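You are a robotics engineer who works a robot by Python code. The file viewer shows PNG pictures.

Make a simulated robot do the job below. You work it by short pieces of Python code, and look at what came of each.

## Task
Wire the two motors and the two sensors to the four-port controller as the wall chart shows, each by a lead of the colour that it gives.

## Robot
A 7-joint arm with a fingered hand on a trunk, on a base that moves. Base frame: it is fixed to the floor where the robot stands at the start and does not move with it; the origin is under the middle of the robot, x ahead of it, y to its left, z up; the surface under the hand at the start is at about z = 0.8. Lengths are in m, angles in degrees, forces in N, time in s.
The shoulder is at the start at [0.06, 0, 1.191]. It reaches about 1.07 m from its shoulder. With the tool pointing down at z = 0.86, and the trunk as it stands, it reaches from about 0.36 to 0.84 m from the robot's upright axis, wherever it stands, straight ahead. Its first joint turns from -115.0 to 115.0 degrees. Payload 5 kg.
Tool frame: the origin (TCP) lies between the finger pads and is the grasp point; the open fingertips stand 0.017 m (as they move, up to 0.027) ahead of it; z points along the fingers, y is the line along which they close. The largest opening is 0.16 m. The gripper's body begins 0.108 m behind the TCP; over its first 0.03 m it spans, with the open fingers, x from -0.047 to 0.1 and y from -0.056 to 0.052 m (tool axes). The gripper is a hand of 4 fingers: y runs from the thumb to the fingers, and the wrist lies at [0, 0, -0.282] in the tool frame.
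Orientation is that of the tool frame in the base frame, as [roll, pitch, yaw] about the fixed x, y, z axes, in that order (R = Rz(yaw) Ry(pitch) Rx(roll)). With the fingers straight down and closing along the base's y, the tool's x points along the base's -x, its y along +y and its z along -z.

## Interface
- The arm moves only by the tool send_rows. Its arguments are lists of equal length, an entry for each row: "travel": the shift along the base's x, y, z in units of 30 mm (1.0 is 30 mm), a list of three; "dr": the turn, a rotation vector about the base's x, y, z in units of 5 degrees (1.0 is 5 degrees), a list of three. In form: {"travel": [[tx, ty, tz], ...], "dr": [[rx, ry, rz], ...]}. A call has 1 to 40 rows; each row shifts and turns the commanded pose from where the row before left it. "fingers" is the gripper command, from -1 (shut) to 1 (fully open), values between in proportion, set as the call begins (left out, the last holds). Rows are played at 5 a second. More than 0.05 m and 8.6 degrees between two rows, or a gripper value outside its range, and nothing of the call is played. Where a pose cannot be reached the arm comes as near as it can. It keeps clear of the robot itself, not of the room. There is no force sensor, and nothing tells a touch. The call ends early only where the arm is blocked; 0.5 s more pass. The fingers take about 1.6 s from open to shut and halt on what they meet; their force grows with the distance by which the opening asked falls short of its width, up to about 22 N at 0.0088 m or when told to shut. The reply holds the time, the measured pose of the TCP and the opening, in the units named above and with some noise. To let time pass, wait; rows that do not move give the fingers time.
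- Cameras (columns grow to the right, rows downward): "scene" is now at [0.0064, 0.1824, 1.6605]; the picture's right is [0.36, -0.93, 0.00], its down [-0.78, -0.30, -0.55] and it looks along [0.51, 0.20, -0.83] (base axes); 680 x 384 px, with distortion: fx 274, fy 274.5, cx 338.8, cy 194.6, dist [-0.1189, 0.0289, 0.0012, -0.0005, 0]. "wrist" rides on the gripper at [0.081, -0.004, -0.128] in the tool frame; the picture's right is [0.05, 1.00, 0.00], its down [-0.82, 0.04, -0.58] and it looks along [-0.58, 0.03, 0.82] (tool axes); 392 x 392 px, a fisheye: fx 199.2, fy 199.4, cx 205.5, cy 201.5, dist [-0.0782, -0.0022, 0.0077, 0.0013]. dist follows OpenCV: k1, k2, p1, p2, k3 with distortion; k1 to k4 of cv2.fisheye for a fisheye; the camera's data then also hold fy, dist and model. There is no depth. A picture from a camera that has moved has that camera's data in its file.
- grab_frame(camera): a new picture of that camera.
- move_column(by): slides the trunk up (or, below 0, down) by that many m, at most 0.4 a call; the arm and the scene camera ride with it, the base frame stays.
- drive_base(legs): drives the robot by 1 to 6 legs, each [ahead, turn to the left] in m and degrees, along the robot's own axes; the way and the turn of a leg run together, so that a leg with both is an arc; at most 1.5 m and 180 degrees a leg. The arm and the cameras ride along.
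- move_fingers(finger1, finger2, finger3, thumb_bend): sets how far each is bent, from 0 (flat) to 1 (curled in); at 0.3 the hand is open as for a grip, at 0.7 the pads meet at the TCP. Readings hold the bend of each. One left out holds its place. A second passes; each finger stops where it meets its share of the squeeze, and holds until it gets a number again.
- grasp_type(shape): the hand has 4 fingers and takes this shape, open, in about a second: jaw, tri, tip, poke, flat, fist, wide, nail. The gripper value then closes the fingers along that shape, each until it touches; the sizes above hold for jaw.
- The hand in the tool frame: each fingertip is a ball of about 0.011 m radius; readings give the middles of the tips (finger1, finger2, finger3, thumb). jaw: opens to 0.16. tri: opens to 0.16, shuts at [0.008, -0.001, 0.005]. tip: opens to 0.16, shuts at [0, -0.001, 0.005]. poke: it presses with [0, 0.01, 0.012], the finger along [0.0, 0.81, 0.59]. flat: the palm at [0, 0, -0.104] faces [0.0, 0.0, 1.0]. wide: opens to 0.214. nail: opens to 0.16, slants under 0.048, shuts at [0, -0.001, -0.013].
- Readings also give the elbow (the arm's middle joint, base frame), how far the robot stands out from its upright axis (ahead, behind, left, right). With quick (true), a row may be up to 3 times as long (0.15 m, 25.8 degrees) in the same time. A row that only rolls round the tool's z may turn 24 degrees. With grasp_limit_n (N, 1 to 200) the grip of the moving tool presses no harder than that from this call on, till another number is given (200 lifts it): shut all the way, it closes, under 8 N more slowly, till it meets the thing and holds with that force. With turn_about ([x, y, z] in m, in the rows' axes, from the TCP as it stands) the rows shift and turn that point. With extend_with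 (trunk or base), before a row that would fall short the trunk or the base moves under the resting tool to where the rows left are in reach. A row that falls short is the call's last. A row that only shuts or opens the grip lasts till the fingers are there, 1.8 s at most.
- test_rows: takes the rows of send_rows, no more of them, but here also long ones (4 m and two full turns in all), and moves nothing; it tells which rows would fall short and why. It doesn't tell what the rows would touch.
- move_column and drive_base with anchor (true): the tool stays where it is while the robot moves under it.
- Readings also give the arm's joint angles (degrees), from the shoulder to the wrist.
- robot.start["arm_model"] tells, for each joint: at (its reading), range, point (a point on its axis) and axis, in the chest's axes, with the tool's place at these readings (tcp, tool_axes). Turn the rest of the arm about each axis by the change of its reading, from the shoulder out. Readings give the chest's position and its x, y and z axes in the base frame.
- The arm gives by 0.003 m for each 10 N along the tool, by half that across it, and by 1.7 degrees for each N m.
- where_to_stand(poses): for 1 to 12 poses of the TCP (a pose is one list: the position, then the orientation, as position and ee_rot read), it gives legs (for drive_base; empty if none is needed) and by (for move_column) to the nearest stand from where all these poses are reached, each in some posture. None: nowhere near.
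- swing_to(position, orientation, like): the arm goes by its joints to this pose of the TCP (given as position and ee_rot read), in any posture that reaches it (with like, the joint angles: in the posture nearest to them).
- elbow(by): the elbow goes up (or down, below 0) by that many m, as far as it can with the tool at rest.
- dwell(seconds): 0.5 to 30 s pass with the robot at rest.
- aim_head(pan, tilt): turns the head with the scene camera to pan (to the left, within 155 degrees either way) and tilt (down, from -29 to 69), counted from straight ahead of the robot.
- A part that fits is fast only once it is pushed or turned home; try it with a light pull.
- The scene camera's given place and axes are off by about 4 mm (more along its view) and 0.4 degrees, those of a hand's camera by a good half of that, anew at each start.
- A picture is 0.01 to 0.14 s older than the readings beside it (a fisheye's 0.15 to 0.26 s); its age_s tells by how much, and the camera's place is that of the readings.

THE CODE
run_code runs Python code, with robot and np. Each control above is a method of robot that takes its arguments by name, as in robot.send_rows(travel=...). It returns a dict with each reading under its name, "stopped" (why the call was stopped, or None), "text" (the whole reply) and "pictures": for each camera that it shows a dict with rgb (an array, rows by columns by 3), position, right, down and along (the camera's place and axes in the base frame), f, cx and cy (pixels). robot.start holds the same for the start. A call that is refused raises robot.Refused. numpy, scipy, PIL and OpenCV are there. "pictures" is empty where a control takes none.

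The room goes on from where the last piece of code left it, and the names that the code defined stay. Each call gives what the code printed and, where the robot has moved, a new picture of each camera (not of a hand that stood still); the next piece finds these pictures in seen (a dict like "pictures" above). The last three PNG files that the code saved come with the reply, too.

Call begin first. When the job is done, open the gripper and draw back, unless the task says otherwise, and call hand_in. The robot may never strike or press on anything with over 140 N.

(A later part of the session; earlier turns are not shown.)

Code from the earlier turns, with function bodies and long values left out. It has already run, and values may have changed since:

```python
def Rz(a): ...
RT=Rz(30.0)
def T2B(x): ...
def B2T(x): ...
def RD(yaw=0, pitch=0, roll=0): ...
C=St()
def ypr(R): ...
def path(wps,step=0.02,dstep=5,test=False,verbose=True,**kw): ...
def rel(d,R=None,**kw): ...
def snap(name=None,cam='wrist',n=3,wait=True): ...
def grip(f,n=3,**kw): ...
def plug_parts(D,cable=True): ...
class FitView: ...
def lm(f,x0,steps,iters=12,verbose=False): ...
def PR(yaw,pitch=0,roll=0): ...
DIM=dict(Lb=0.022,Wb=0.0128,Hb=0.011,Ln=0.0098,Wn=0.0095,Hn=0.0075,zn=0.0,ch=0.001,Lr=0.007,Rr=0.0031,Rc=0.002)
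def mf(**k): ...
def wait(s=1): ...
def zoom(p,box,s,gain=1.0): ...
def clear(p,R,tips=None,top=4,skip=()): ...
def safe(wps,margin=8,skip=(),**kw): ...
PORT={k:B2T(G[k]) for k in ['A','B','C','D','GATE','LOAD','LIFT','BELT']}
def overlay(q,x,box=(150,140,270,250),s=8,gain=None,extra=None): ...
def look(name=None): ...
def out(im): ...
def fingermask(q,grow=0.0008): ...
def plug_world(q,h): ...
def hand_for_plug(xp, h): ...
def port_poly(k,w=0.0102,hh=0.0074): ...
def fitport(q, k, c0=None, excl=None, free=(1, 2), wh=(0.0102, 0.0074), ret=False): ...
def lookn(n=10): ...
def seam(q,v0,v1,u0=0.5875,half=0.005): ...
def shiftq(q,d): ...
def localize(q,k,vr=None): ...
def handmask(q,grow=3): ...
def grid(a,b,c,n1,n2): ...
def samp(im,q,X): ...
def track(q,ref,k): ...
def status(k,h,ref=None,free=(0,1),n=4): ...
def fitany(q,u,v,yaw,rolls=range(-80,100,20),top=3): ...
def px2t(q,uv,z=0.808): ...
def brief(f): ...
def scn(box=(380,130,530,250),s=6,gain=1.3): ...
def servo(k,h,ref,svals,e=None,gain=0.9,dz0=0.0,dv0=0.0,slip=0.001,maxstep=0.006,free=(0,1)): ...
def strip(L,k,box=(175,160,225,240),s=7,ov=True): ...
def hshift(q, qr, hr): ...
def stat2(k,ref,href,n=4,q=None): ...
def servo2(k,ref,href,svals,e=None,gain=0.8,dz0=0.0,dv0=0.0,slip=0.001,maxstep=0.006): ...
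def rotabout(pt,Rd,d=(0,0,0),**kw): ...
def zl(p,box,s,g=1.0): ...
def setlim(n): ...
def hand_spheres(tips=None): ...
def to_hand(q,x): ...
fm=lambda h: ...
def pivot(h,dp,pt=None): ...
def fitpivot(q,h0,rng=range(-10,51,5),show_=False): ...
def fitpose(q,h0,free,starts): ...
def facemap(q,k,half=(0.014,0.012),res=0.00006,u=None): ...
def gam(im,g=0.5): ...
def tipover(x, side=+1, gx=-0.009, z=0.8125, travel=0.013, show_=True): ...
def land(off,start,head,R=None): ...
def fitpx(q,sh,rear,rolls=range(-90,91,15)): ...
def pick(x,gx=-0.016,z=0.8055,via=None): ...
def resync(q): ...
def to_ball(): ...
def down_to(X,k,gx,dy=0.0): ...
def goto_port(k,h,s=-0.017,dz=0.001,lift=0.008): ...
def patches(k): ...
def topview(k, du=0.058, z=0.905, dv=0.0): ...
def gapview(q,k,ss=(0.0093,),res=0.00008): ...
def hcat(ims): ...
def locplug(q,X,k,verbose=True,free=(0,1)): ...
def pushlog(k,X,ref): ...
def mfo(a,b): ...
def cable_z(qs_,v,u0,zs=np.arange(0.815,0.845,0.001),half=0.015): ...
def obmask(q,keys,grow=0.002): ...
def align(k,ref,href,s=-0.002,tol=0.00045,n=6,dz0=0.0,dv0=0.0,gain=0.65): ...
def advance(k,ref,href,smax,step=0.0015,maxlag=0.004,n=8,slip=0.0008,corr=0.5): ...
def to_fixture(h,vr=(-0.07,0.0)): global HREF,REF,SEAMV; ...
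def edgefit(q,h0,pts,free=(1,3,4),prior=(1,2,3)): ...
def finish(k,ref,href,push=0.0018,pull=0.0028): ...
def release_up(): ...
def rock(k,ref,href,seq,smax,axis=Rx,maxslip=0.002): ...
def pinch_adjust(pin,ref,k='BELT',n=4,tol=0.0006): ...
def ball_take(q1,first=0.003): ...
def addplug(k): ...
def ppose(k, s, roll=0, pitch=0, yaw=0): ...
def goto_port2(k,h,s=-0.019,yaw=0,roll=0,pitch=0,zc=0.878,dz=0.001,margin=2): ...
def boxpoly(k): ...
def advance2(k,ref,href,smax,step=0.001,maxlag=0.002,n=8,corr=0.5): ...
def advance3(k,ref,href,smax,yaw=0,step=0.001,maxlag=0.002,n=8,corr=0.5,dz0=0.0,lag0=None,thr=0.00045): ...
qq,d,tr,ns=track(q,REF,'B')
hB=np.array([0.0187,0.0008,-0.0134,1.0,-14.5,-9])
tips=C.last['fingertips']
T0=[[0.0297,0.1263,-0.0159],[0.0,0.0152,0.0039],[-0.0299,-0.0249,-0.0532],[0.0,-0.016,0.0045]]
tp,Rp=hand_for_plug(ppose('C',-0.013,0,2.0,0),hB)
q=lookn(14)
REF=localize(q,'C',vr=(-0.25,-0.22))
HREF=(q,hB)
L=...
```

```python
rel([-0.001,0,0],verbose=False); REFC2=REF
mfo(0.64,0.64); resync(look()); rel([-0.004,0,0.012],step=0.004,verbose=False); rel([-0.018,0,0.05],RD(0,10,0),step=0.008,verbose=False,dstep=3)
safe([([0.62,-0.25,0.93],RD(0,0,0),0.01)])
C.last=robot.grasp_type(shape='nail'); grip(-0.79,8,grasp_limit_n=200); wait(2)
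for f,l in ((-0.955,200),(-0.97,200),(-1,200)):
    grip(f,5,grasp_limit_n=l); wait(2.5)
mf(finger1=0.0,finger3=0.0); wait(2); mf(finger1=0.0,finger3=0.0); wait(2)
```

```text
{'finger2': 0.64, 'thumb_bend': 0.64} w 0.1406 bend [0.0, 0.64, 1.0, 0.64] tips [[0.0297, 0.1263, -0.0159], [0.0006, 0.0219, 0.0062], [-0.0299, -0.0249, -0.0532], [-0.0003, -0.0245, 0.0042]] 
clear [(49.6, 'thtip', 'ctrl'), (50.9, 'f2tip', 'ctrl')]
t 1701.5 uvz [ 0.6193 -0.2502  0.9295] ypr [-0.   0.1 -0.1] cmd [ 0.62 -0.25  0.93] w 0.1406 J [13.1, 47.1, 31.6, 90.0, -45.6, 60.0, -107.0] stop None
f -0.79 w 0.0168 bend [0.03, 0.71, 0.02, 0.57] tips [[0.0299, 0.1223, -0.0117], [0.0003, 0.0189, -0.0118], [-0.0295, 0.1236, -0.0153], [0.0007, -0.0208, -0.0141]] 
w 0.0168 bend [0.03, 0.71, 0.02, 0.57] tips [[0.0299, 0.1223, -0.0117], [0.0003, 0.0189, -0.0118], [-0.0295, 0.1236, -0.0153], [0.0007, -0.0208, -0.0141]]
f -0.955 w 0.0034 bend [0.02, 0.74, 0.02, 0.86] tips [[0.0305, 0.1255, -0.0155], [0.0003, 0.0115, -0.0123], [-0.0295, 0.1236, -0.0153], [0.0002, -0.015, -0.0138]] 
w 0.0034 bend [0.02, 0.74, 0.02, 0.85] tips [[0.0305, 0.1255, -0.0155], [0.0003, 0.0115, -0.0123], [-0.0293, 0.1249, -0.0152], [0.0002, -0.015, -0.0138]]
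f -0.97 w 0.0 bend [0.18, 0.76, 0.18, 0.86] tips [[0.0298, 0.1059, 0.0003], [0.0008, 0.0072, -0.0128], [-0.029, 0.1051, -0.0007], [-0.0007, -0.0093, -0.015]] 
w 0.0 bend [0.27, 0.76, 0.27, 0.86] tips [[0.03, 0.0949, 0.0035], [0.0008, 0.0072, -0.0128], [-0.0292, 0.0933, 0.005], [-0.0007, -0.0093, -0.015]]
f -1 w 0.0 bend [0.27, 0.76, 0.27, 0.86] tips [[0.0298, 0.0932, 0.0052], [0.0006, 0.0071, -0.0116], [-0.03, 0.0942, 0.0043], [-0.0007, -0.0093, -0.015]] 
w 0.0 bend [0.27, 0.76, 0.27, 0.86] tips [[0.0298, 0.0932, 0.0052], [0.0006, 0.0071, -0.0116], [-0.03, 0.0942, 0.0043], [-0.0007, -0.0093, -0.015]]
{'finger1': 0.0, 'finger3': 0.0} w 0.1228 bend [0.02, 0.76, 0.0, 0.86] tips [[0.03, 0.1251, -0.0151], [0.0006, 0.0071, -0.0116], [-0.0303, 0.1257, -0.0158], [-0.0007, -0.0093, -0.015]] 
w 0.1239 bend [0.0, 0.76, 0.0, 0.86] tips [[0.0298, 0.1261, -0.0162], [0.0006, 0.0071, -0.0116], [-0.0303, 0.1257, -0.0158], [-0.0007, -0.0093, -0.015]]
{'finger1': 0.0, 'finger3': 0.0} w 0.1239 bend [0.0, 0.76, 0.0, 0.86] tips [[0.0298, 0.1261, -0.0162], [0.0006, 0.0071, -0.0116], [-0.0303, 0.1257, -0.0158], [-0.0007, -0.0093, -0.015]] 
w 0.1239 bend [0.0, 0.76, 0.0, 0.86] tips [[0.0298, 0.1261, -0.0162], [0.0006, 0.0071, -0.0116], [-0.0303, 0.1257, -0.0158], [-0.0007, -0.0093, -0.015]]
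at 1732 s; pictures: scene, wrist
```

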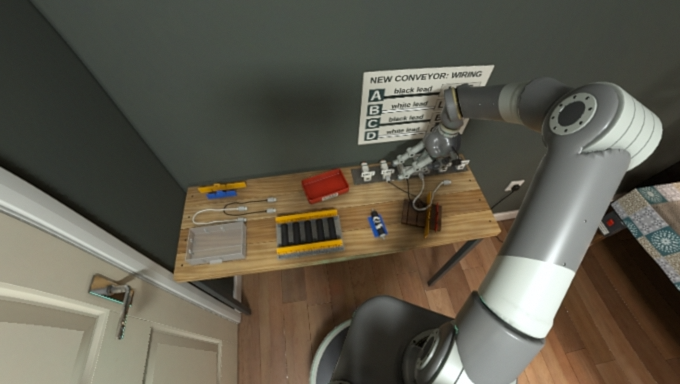

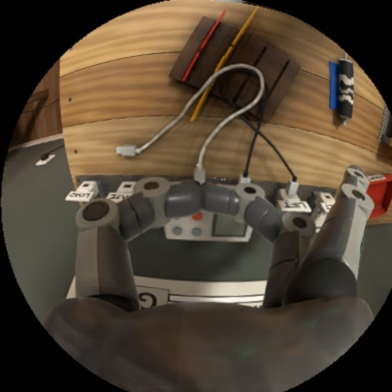

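```python
grip(-0.79,4)
TFL=[[0.03,0.1255,-0.0155],[0,0.0122,-0.012],[-0.03,0.1255,-0.0155],[0,-0.0168,-0.0138]]
TFO=[[0.03,0.1255,-0.0155],[0,0.0165,-0.012],[-0.03,0.1255,-0.0155],[0,-0.0200,-0.0138]]
def nailpose(k,s,pit,roll,yaw,gx=-0.0165,dz=0.002):
    R=RD(yaw,pit,roll); return PORT[k]+Rz(yaw)@[s-0.0093+gx,0.0015,dz],R
for pit in (20,25,30,35):
  for roll in (3,6):
    for yaw in (0,4):
      print(pit,roll,yaw,'| C',clear(*nailpose('C',0.0054,pit,roll,yaw),TFL,top=1)[0],'| B4.5',clear(*nailpose('B',0.0045,pit,roll,yaw),TFL,top=2),'| B9',clear(*nailpose('B',0.0093,pit,roll,yaw),TFL,top=1)[0])
```

```text
f -0.79 w 0.015 bend [0.01, 0.71, 0.01, 0.56] tips [[0.0304, 0.125, -0.0152], [-0.0004, 0.0195, -0.0111], [-0.0302, 0.1249, -0.0142], [-0.0006, -0.0214, -0.0137]] 
20 3 0 | C (-10.8, 'f3', 'LIFTlab') | B4.5 [(-10.1, 'f3', 'LIFTlab'), (2.1, 'f2', 'plugA')] | B9 (-11.2, 'f3', 'LIFTlab')
20 3 4 | C (-2.1, 'f3', 'LIFTlab') | B4.5 [(-1.3, 'f3', 'LIFTlab'), (2.9, 'f2', 'plugA')] | B9 (-6.1, 'f3', 'LIFTlab')
20 6 0 | C (-6.1, 'f3', 'LIFTlab') | B4.5 [(-6.1, 'f3', 'LIFTlab'), (3.1, 'f2', 'plugA')] | B9 (-6.1, 'f3', 'LIFTlab')
20 6 4 | C (-1.3, 'f3', 'LIFTlab') | B4.5 [(-0.6, 'f3', 'LIFTlab'), (4.0, 'f2', 'plugA')] | B9 (-4.6, 'f3', 'LIFTlab')
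25 3 0 | C (-8.6, 'f3', 'LIFTlab') | B4.5 [(-7.8, 'f3', 'LIFTlab'), (2.2, 'f2', 'plugA')] | B9 (-10.6, 'f3', 'LIFTlab')
25 3 4 | C (0.2, 'f3', 'LIFTlab') | B4.5 [(0.9, 'f3', 'LIFTlab'), (3.1, 'f2', 'plugA')] | B9 (-3.9, 'f3', 'LIFTlab')
25 6 0 | C (-4.0, 'f3', 'LIFTlab') | B4.5 [(-3.8, 'f3', 'LIFTlab'), (3.1, 'f2', 'plugA')] | B9 (-4.2, 'f3', 'LIFTlab')
25 6 4 | C (1.6, 'f3', 'LIFTlab') | B4.5 [(2.3, 'f3', 'LIFTlab'), (4.1, 'f2', 'plugA')] | B9 (-1.6, 'f3', 'LIFTlab')
30 3 0 | C (-6.0, 'f3', 'LIFTlab') | B4.5 [(-5.3, 'f3', 'LIFTlab'), (2.2, 'f2', 'plugA')] | B9 (-8.9, 'f3', 'LIFTlab')
30 3 4 | C (2.6, 'f3', 'LIFTlab') | B4.5 [(3.3, 'f2', 'plugA'), (3.4, 'f3', 'LIFTlab')] | B9 (-1.4, 'f3', 'LIFTlab')
30 6 0 | C (-1.6, 'f3', 'LIFTlab') | B4.5 [(-1.2, 'f3', 'LIFTlab'), (3.1, 'f2', 'plugA')] | B9 (-2.5, 'f3', 'LIFTlab')
30 6 4 | C (4.5, 'f3', 'LIFTlab') | B4.5 [(4.2, 'f2', 'plugA'), (5.2, 'f2tip', 'plugA')] | B9 (1.3, 'f3', 'LIFTlab')
35 3 0 | C (-3.1, 'f3', 'LIFTlab') | B4.5 [(-2.4, 'f3', 'LIFTlab'), (2.3, 'f2', 'plugA')] | B9 (-6.6, 'f3', 'LIFTlab')
35 3 4 | C (5.3, 'f3', 'LIFTlab') | B4.5 [(3.5, 'f2', 'plugA'), (4.6, 'f2tip', 'plugA')] | B9 (0.8, 'f2', 'plugA')
35 6 0 | C (1.0, 'f3', 'LIFTlab') | B4.5 [(1.5, 'f3', 'LIFTlab'), (3.1, 'f2', 'plugA')] | B9 (-0.7, 'f3', 'LIFTlab')
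35 6 4 | C (7.4, 'f3', 'LIFTlab') | B4.5 [(4.3, 'f2', 'plugA'), (5.3, 'f2tip', 'plugA')] | B9 (1.8, 'f2', 'plugA')
at 1733 s; pictures: scene, wrist
```

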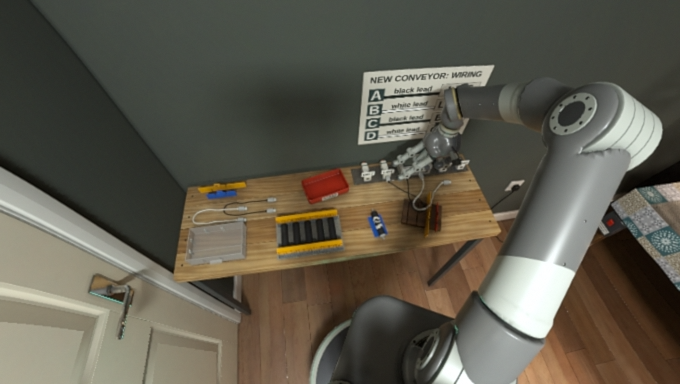

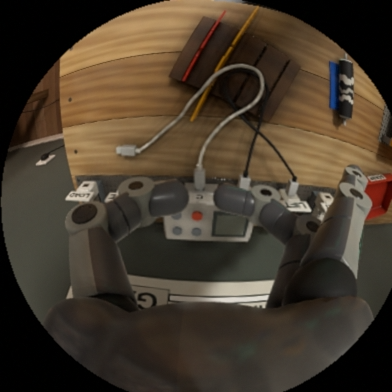

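```python
q=lookn(6); out(zoom(q,(0,0,392,392),3,1.3)); p=snap(cam='scene',wait=False); out(zoom(p,(0,0,680,384),2.5,1.2))
print(C.last['text'])
```

```text
clock: 1733.8
position: [0.6617, 0.0931, 0.9293]
ee_rot: [-179.9, 0.1, -150.0]
grip_width: 0.015
shape: nail
bend: [0.01, 0.71, 0.01, 0.56]
fingertips: [[0.0304, 0.125, -0.0152], [-0.0004, 0.0195, -0.0111], [-0.0302, 0.1249, -0.0142], [-0.0006, -0.0214, -0.0137]]
joint angles: [13.1, 47.1, 31.6, 89.9, -45.7, 60.0, -107.0]
elbow: [0.3656, -0.0492, 1.4293]
trunk travel left (down, up): [-0.8, 0.19]
robot x, y, heading: [-0.0014, -0.0, 0.1]
stands out: [0.72, 0.302, 0.345, 0.345]
chest position: [-0.0001, 0.0002, 1.1921]
chest axes: [[1.0, 0.0, -0.0001], [0.0, 1.0, -0.0001], [0.0001, 0.0001, 1.0]]
head pan, tilt: [21.2, 56.5]
at 1734 s; pictures: scene, wrist, o233.png, o234.png
```

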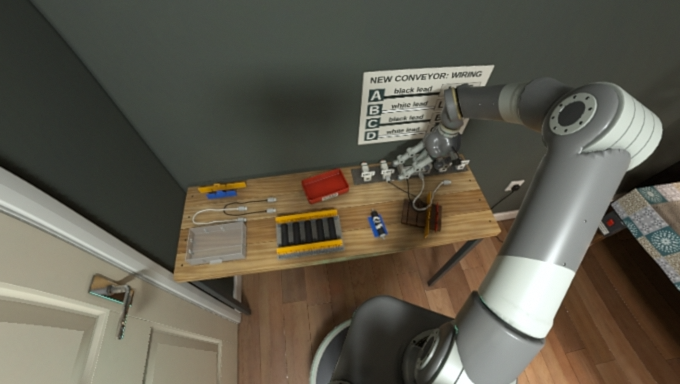

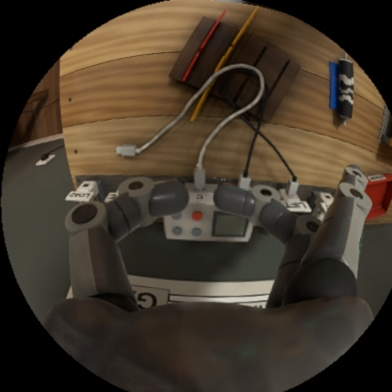

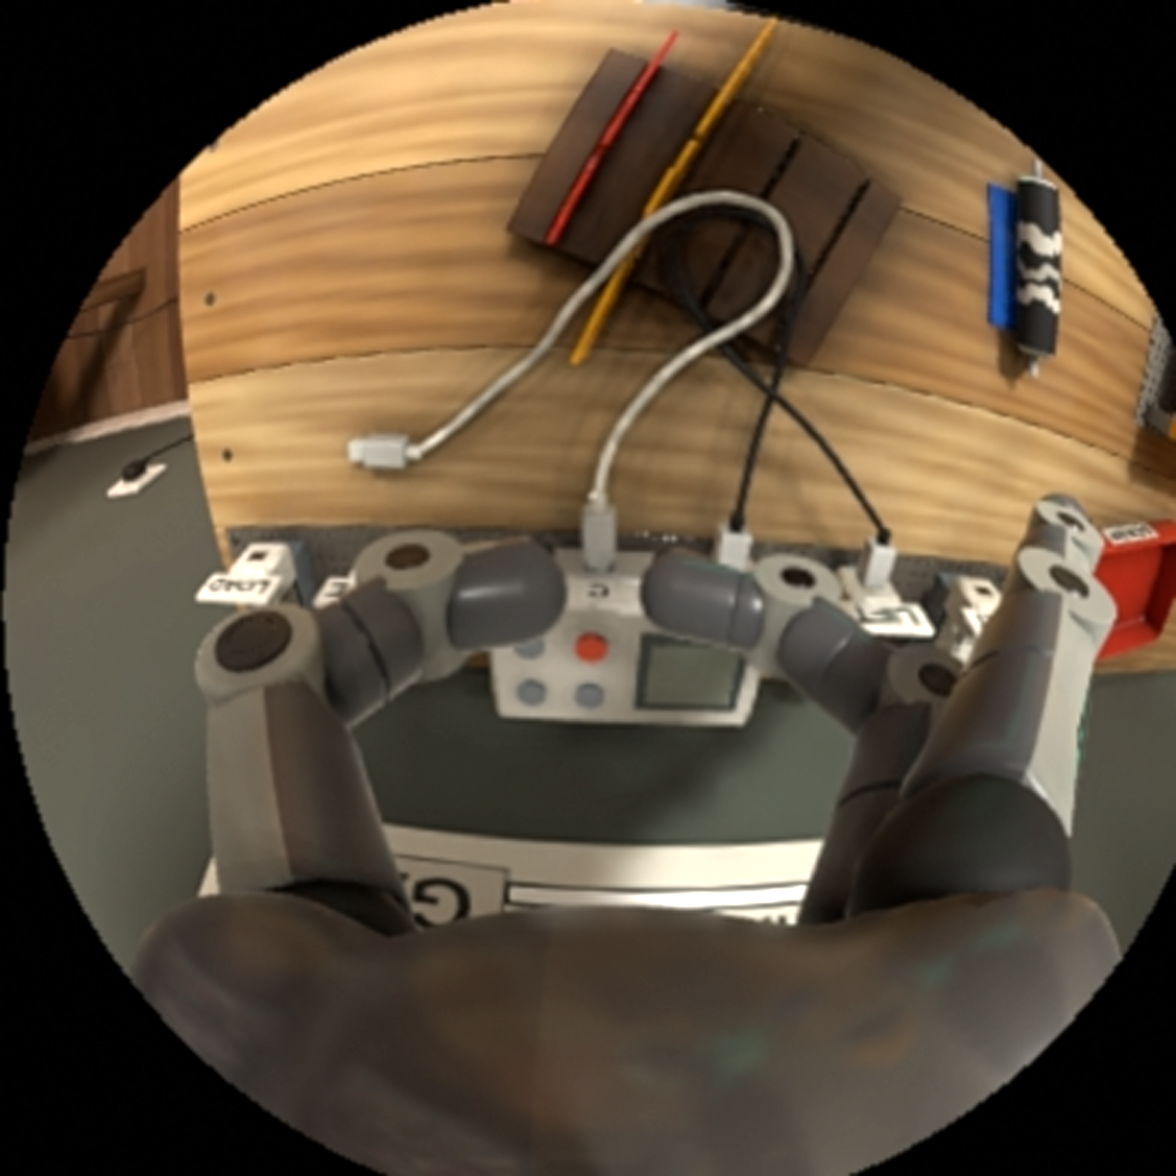

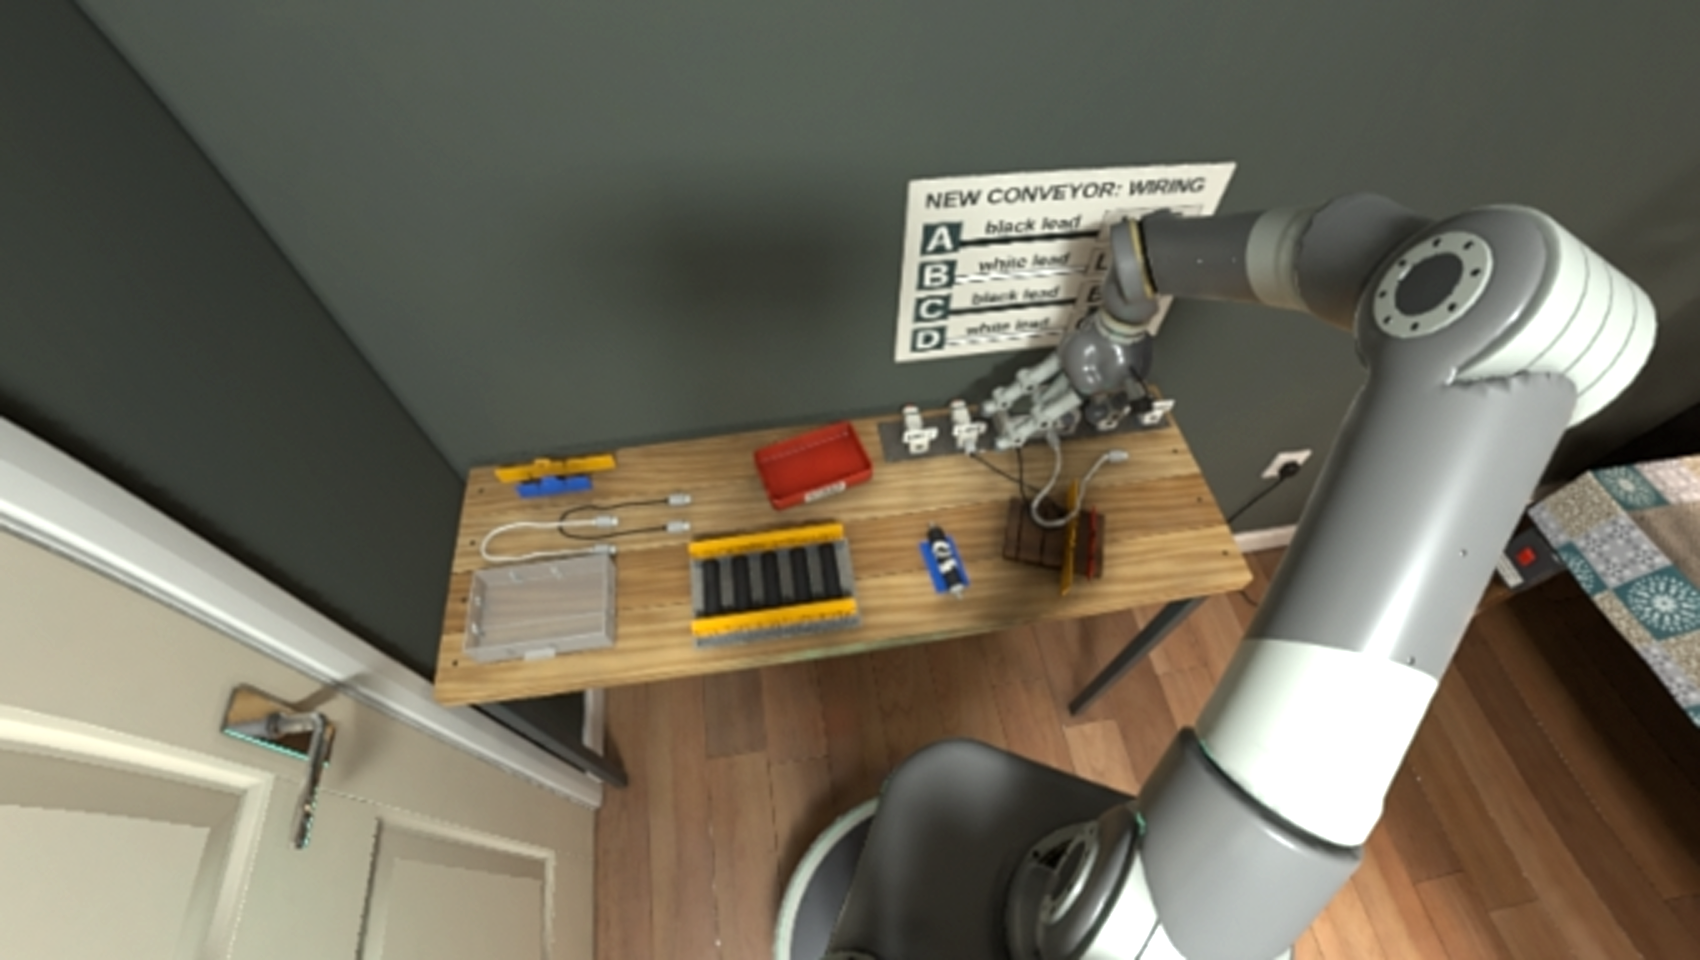

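```python
for k,s in (('C',5.0e-3),('B',0.0),('B',0.0045),('B',0.0093)):
    p,R=nailpose(k,s,35,6,4)
    print(k,s,np.round(p,4),clear(p,R,tips=TFO if k=='C' else TFL,top=6))
p,R=nailpose('C',0.005,35,6,4)
print(path([(p+[-0.03,0,0.06],R,0.01),(p,R,0.01)],test=True))
```

```text
C 0.005 [ 0.6575 -0.2507  0.8381] [(7.8, 'f3', 'LIFTlab'), (14.8, 'f2', 'plugA'), (15.0, 'thtip', 'ctrl'), (15.4, 'th', 'ctrl'), (18.5, 'f2tip', 'ctrl'), (18.8, 'f3', 'LIFT')]
B 0.0 [ 0.6526 -0.223   0.8381] [(7.6, 'f2', 'plugA'), (8.0, 'f2tip', 'plugA'), (12.1, 'f3', 'LIFTlab'), (20.0, 'thtip', 'ctrl'), (20.5, 'th', 'ctrl'), (22.1, 'f3', 'LIFT')]
B 0.0045 [ 0.6571 -0.2227  0.8381] [(4.3, 'f2', 'plugA'), (5.3, 'f2tip', 'plugA'), (8.1, 'f3', 'LIFTlab'), (15.5, 'thtip', 'ctrl'), (16.0, 'th', 'ctrl'), (18.5, 'f2tip', 'ctrl')]
B 0.0093 [ 0.6619 -0.2223  0.8381] [(1.8, 'f2', 'plugA'), (3.5, 'f2tip', 'plugA'), (4.1, 'f3', 'LIFTlab'), (10.7, 'thtip', 'ctrl'), (11.2, 'th', 'ctrl'), (13.7, 'f2tip', 'ctrl')]
every row is in reach
fingertips at the last pose, as now bent (base frame): [[0.597, 0.196, 0.845], [0.679, 0.122, 0.848], [0.64, 0.221, 0.88], [0.7, 0.088, 0.846]]
at 1734 s; pictures: scene, wrist
```

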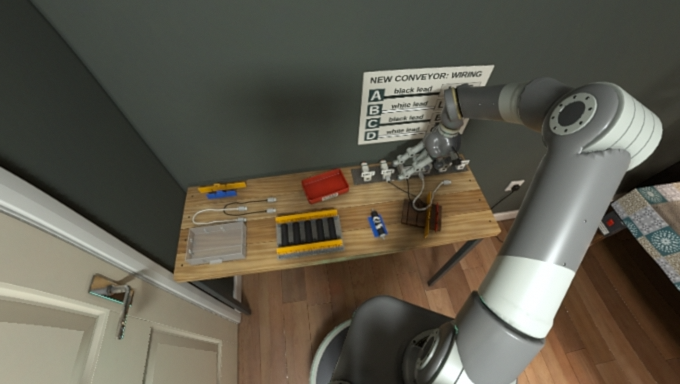

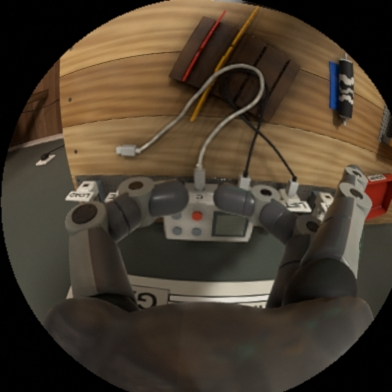

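```python
resync(look())
pN,RN=nailpose('C',0.0050,35,6,4)
safe([([0.615,-0.25,0.915],RN,0.01),(pN+[-0.02,0,0.035],RN,0.008),(pN+[-0.008,0,0.016],RN,0.005)],margin=4,dstep=4)
q=lookn(10); qq,d,tr,ns=track(q,REFC2,'C'); print(d*1e3,tr,ns)
XC=np.r_[0.6739,-0.2508,0.8361,0,0,0]
out(overlay(qq,XC,box=(150,130,270,240),s=7,extra=[port_poly('B'),port_poly('C'),port_poly('D')])); out(zoom(q,(0,0,392,392),3,1.3))
```

```text
clear [(22.3, 'thtip', 'ctrl'), (22.8, 'f3', 'LIFTlab')]
t 1738.7 uvz [ 0.6503 -0.2486  0.8525] ypr [ 4.3 35.   5.9] cmd [ 0.6495 -0.2507  0.8541] w 0.0151 J [29.8, 54.9, 36.2, 108.6, -36.6, 0.8, -99.0] stop None
[-0.8195 -0.5463  0.9732] 10.810767072252176 2
at 1739 s; pictures: scene, wrist, o235.png, o236.png
```

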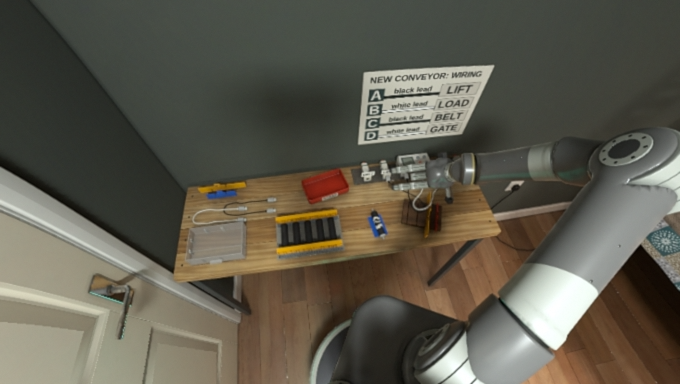

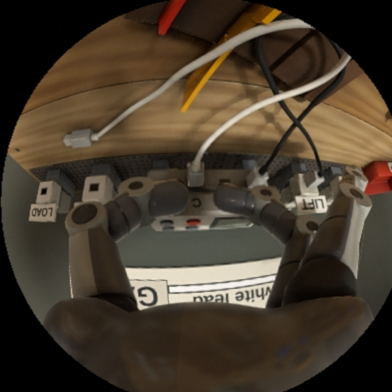

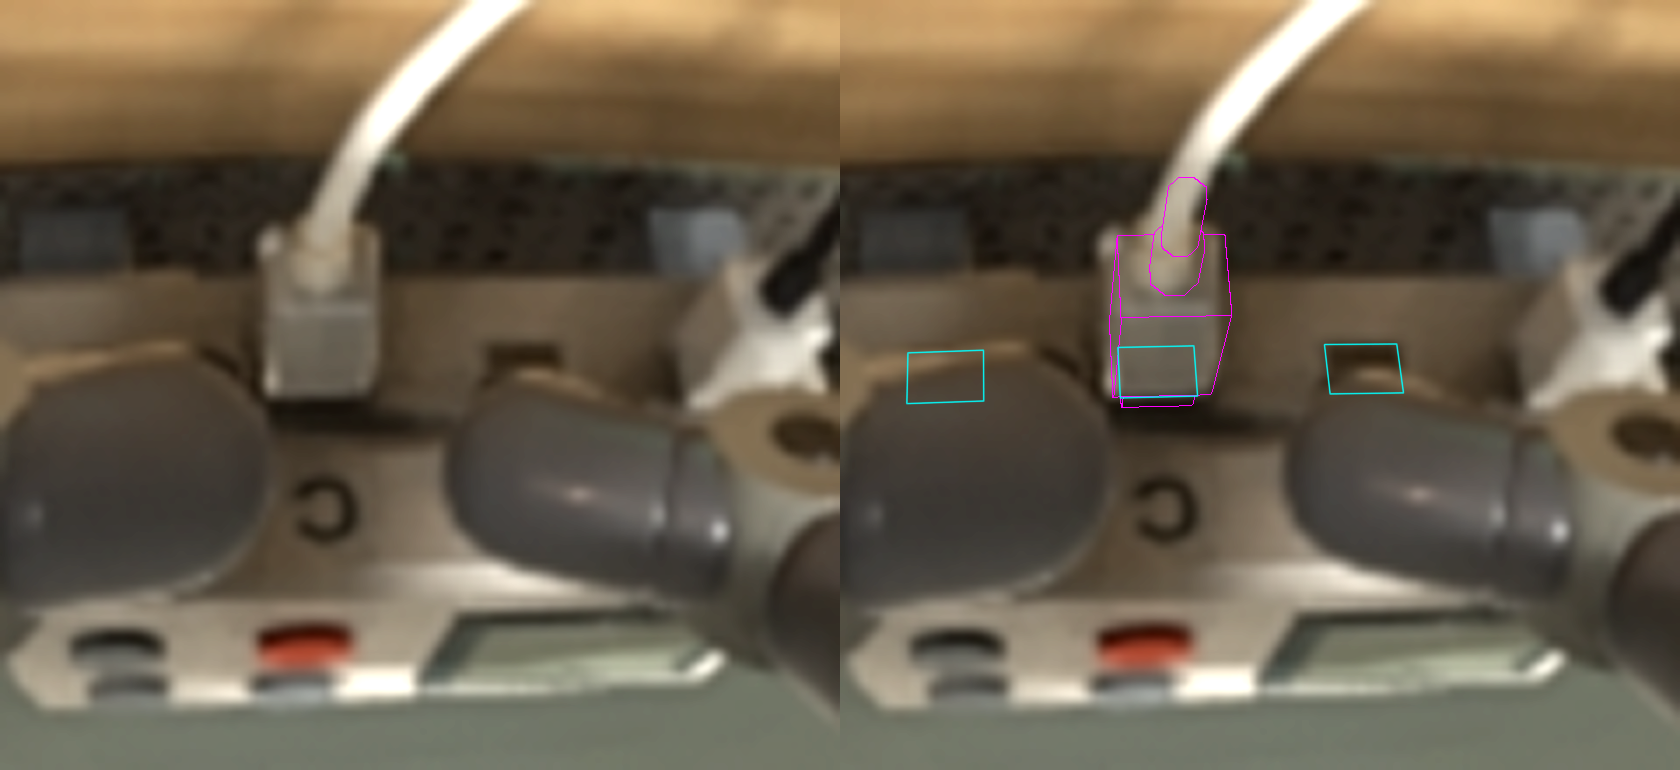

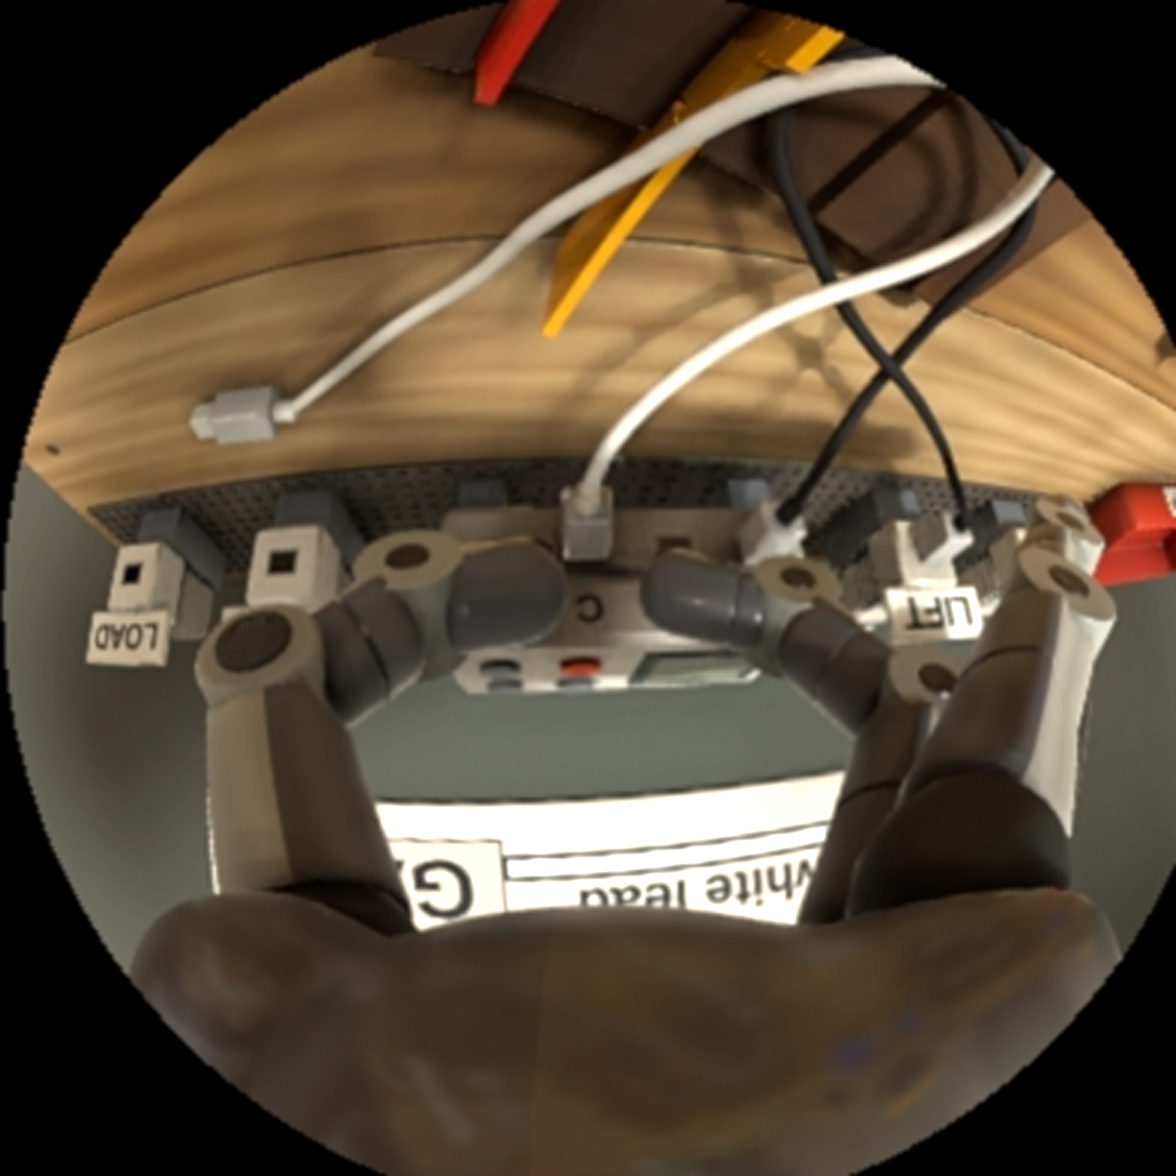

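```python
def fitinport(q,k,y0=(0.005,0,0,0),free=(0,1,2),reps=2):
    parts=plug_parts(DIM); y0=np.array(y0,float); free=list(free); st=np.array([3e-4,1.5,1.5,2])
    def ps(y):
        x=ppose(k,y[0],y[3],y[2],y[1]); return T2B(x[:3]),RT@PR(*x[3:6])
    for rep in range(reps):
        fv=FitView(q,parts,*ps(y0),band=4 if rep<reps-1 else 3,sig=1.0 if rep<reps-1 else 0.5,bgsp=9,excl=fingermask(q))
        def f(z):
            y=y0.copy(); y[free]=z; return fv.res(parts,*ps(y))
        z,rms,sd=lm(f,y0[free],st[free],8); y0[free]=z
    print('s %.1f yaw %.1f pitch %.1f roll %.1f rms %.1f'%(y0[0]*1e3,y0[1],y0[2],y0[3],rms)); return ppose(k,y0[0],y0[3],y0[2],y0[1])
X1=fitinport(qq,'C'); X2=fitinport(qq,'C',(0.005,3,3,0),free=(1,2,3))
c=fitport(qq,'B',excl=fingermask(q)); print(c,PORT['B'])
print(seam(qq,-0.25,-0.22))
out(overlay(qq,X2,box=(150,130,270,240),s=7,extra=[port_poly('B'),port_poly('C'),port_poly('D')]))
print(qq['hand'][0],ypr(qq['hand'][1]),B2T(C.p))
```

```text
s 3.5 yaw 3.1 pitch -2.8 roll 0.0 rms 6.5
s 5.0 yaw 2.5 pitch 0.5 roll 2.2 rms 6.4
[ 0.6785 -0.223   0.8355] [ 0.6785 -0.2227  0.8361]
(0.5886932857134051, 2.608323007726408e-05)
[ 0.6492 -0.2492  0.8544] [ 4.3318 34.9411  5.927 ] [ 0.6495 -0.2507  0.8541]
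at 1739 s; pictures: o237.png
```

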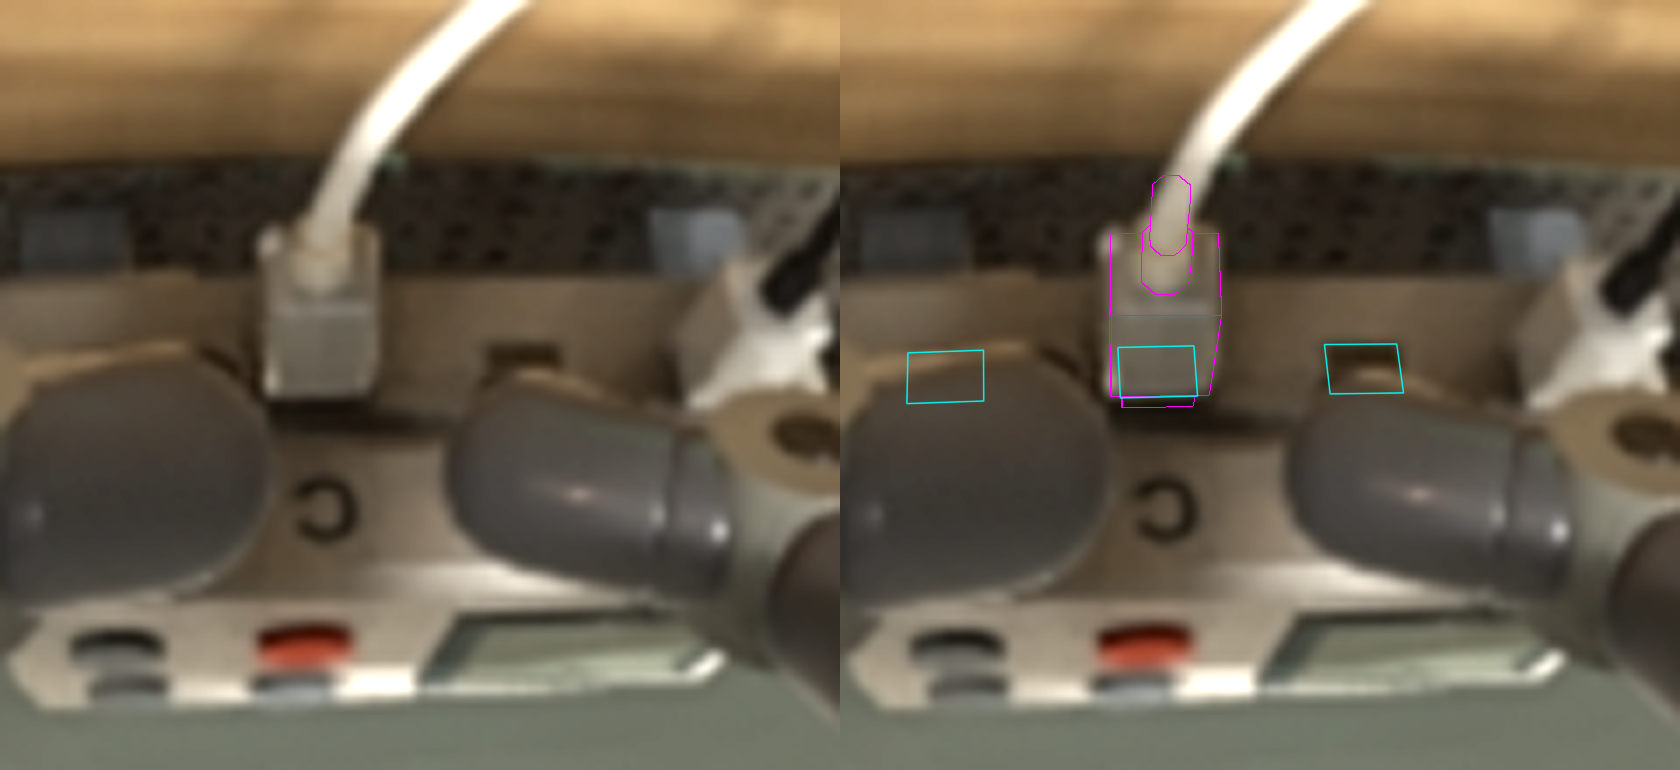

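```python
RN1=shiftq(qq,np.array([-0.0002,0.0001,0.0003])); XW=X2.copy()
def hand_adjust(tp,ref,k,n=4,tol=0.0006,nl=8):
    for i in range(n):
        q=lookn(nl); qq,d,tr,ns=track(q,ref,k); e=tp-qq['hand'][0]; print('err',np.round(-e*1e3,1),'trk',np.round(d*1e3,1),round(tr,1),ns,'ypr',np.round(ypr(qq['hand'][1]),1))
        if np.abs(e).max()<tol or i==n-1: break
        e[np.abs(e)<0.0004]=0; rel(e*0.85,step=0.002,verbose=False)
    return qq
tp=XW[:3]+Rz(2.5)@[-0.0165,0.0015,0.002]; print(tp)
rel(tp+[-0.003,0,0.006]-RN1['hand'][0],step=0.003,verbose=False)
qa=hand_adjust(tp+[-0.003,0,0.006],RN1,'C',n=2)
out(overlay(qa,XW,box=(150,130,270,240),s=7,extra=[port_poly('B'),port_poly('C'),port_poly('D')]))
print(C.last['joint angles'] if 'joint angles' in C.last else C.last.keys())
```

```text
[ 0.6575 -0.2501  0.8381]
err [-0.3 -1.3 -0.6] trk [-0.8  0.1  0.6] 9.0 2 ypr [ 4.3 35.   5.9]
err [-1.3 -0.3 -0.5] trk [-0.6 -0.3  1. ] 8.0 2 ypr [ 4.4 34.9  5.9]
[28.8, 56.2, 35.3, 107.5, -36.7, 0.1, -98.8]
at 1742 s; pictures: scene, wrist, o238.png
```

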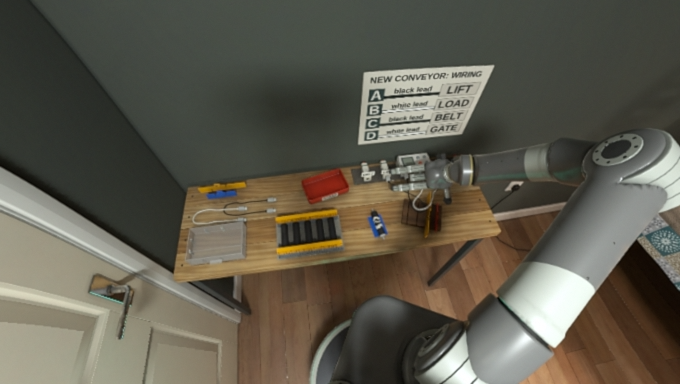

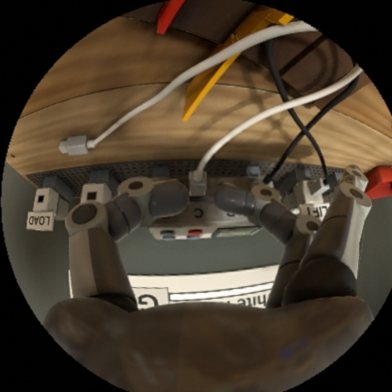

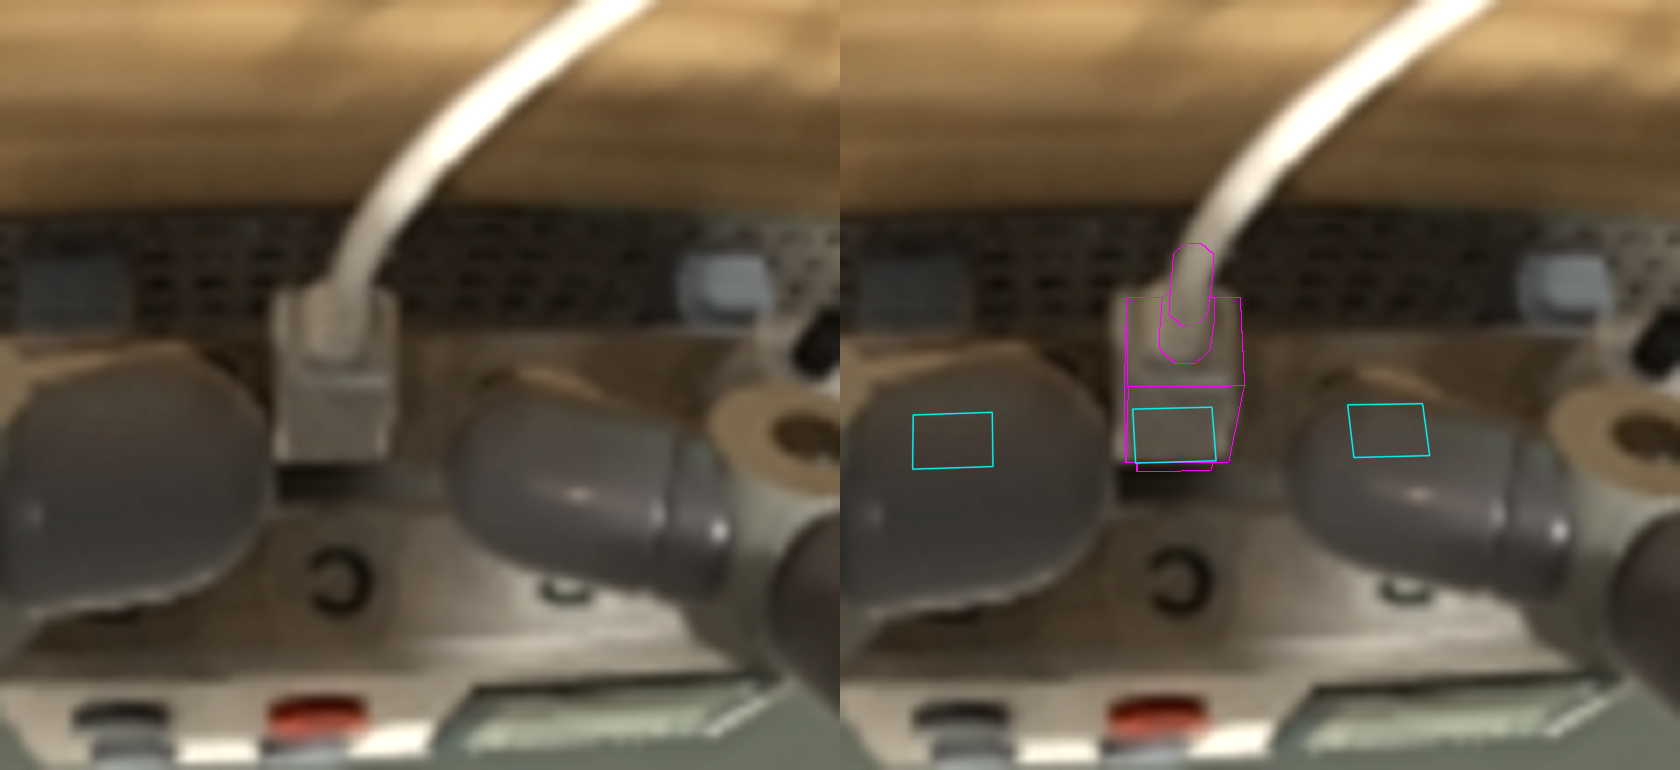

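```python
tp=tp+[0,-0.001,0]
rel((tp-qa['hand'][0])*[1,1,0.9],step=0.002,verbose=False)
qa=hand_adjust(tp,RN1,'C',n=3)
out(overlay(qa,XW,box=(150,130,270,240),s=7,extra=[port_poly('B'),port_poly('C'),port_poly('D')])); out(zoom(qa,(230,130,392,260),6,1.3)); print(C.last['fingertips'],C.last['bend'])
```

```text
err [1.1 1.  0.3] trk [-1.4 -0.2  0.9] 8.5 2 ypr [ 4.3 35.   5.9]
err [0.3 1.  1.1] trk [-0.8  0.   0.7] 8.5 2 ypr [ 4.4 35.   6. ]
err [0.2 0.3 0. ] trk [-1.1 -0.5  0.2] 9.8 2 ypr [ 4.3 35.   5.9]
[[0.0304, 0.125, -0.0152], [-0.0004, 0.0195, -0.0111], [-0.0302, 0.1249, -0.0142], [-0.0006, -0.0214, -0.0137]] [0.01, 0.71, 0.01, 0.56]
at 1745 s; pictures: scene, wrist, o239.png, o240.png
```

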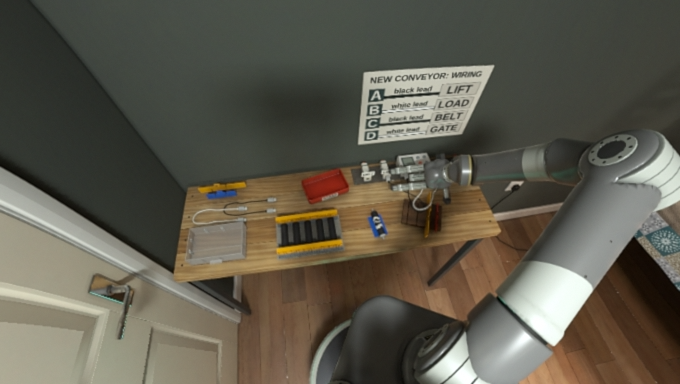

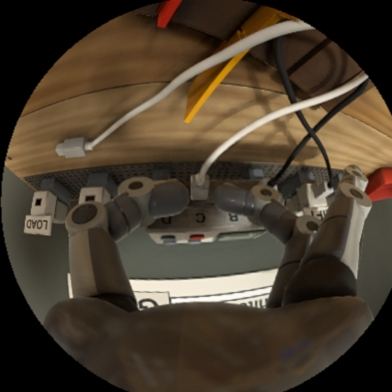

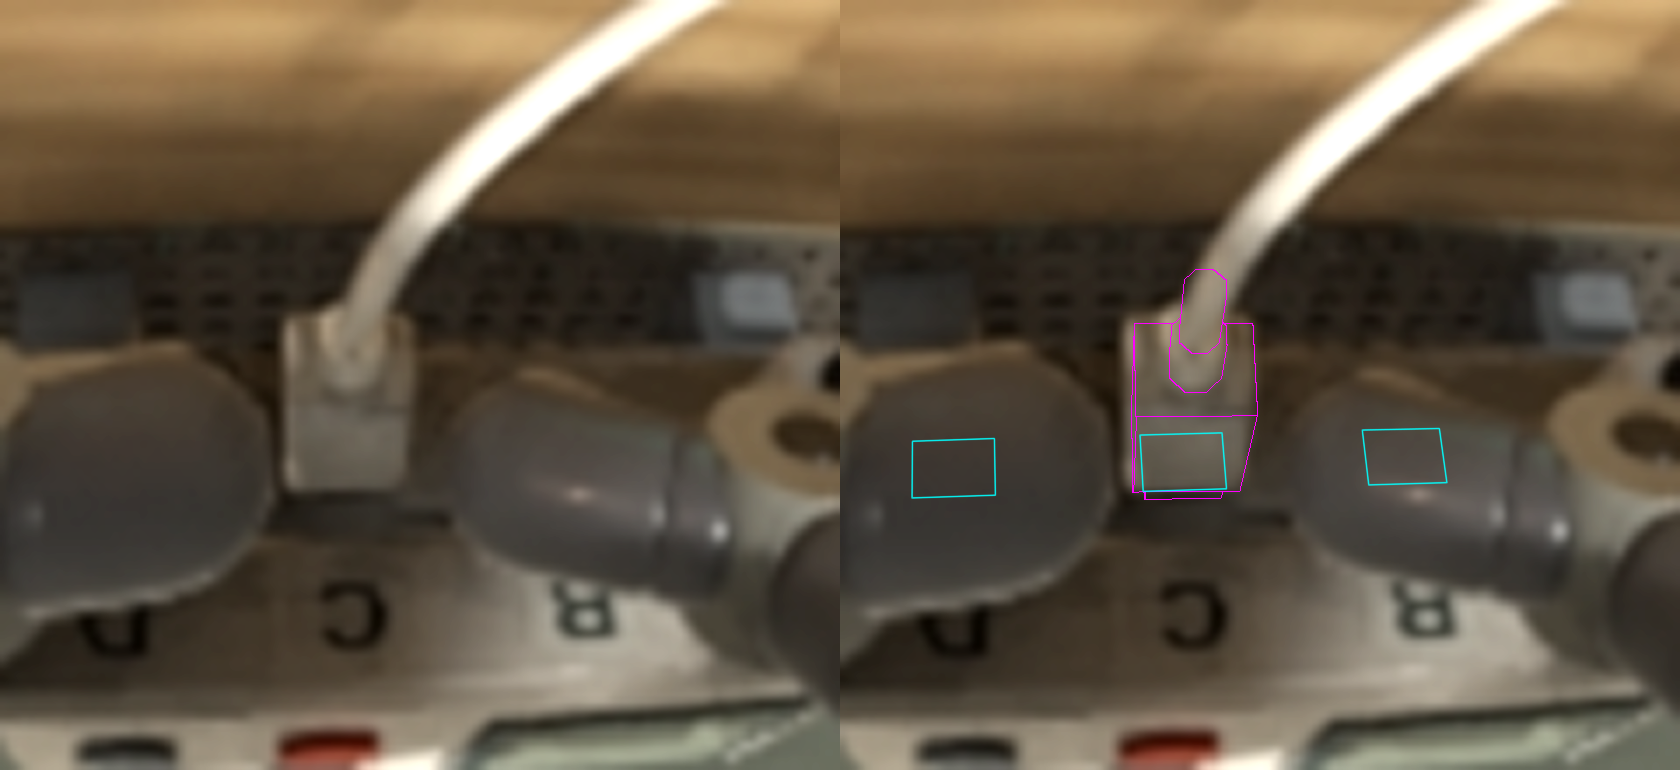

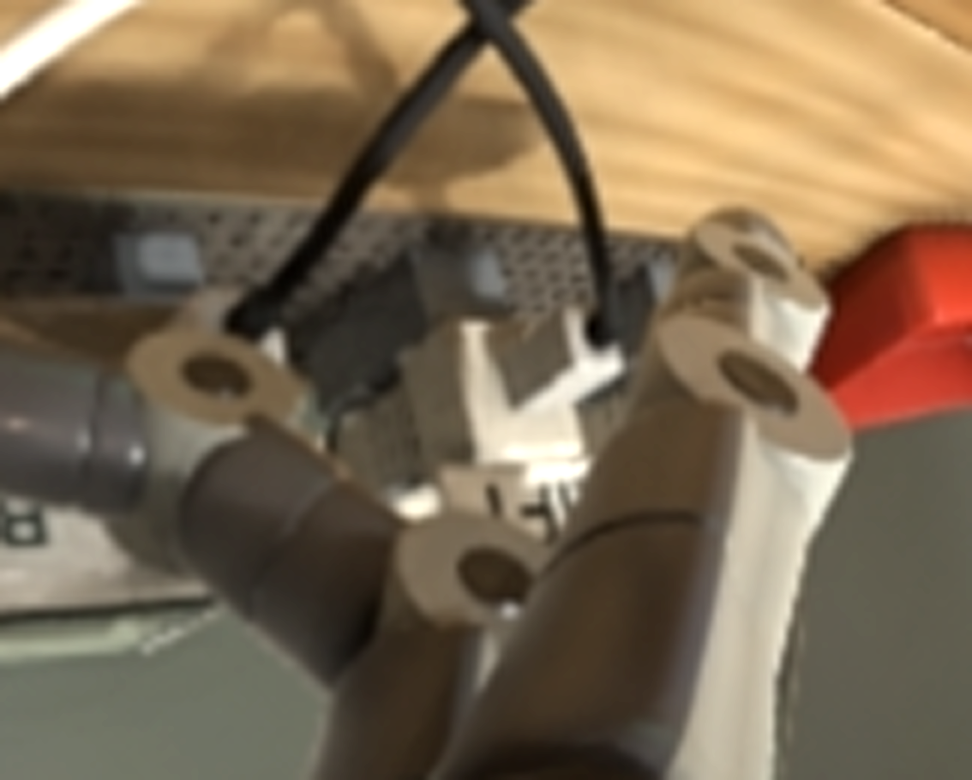

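```python
L=[qa]
for f in (-0.86,-0.955):
    grip(f,5); L.append(lookn(8))
wait(1); L.append(lookn(8))
out(np.hstack([zoom(k,(170,150,235,220),7,1.5) for k in L]))
qg,d,tr,ns=track(L[-1],RN1,'C'); print(d*1e3,tr,(qg['hand'][0]-tp)*1e3)
XG=fitinport(qg,'C',(0.005,2.5,0.5,2),free=(1,2,3)); hG=to_hand(qg,XG); print(fm(hG))
out(overlay(qg,XG,box=(150,130,270,240),s=7,extra=[port_poly('C')]))
```

```text
f -0.86 w 0.0107 bend [0.02, 0.72, 0.02, 0.58] tips [[0.0292, 0.1247, -0.0148], [-0.0002, 0.0154, -0.012], [-0.0297, 0.1235, -0.0144], [0.0004, -0.0193, -0.0139]] 
f -0.955 w 0.0045 bend [0.17, 0.73, 0.14, 0.6] tips [[0.0296, 0.105, 0.0004], [0.0002, 0.0137, -0.011], [-0.0301, 0.1074, -0.0008], [-0.0003, -0.0168, -0.0142]] 
w 0.0053 bend [0.09, 0.73, 0.09, 0.6] tips [[0.0308, 0.1152, -0.0067], [-0.0001, 0.013, -0.0123], [-0.0302, 0.1144, -0.0075], [0.0002, -0.0154, -0.0142]]
[-1.0628 -0.1728  0.8252] 9.4180690067054 [-0.5727  0.1729  0.6575]
s 5.0 yaw 0.7 pitch 5.7 roll 3.0 rms 6.8
[ 12.3  -1.3 -12.2  -3.4 -28.9  -5. ]
at 1751 s; pictures: scene, wrist, o241.png, o242.png
```

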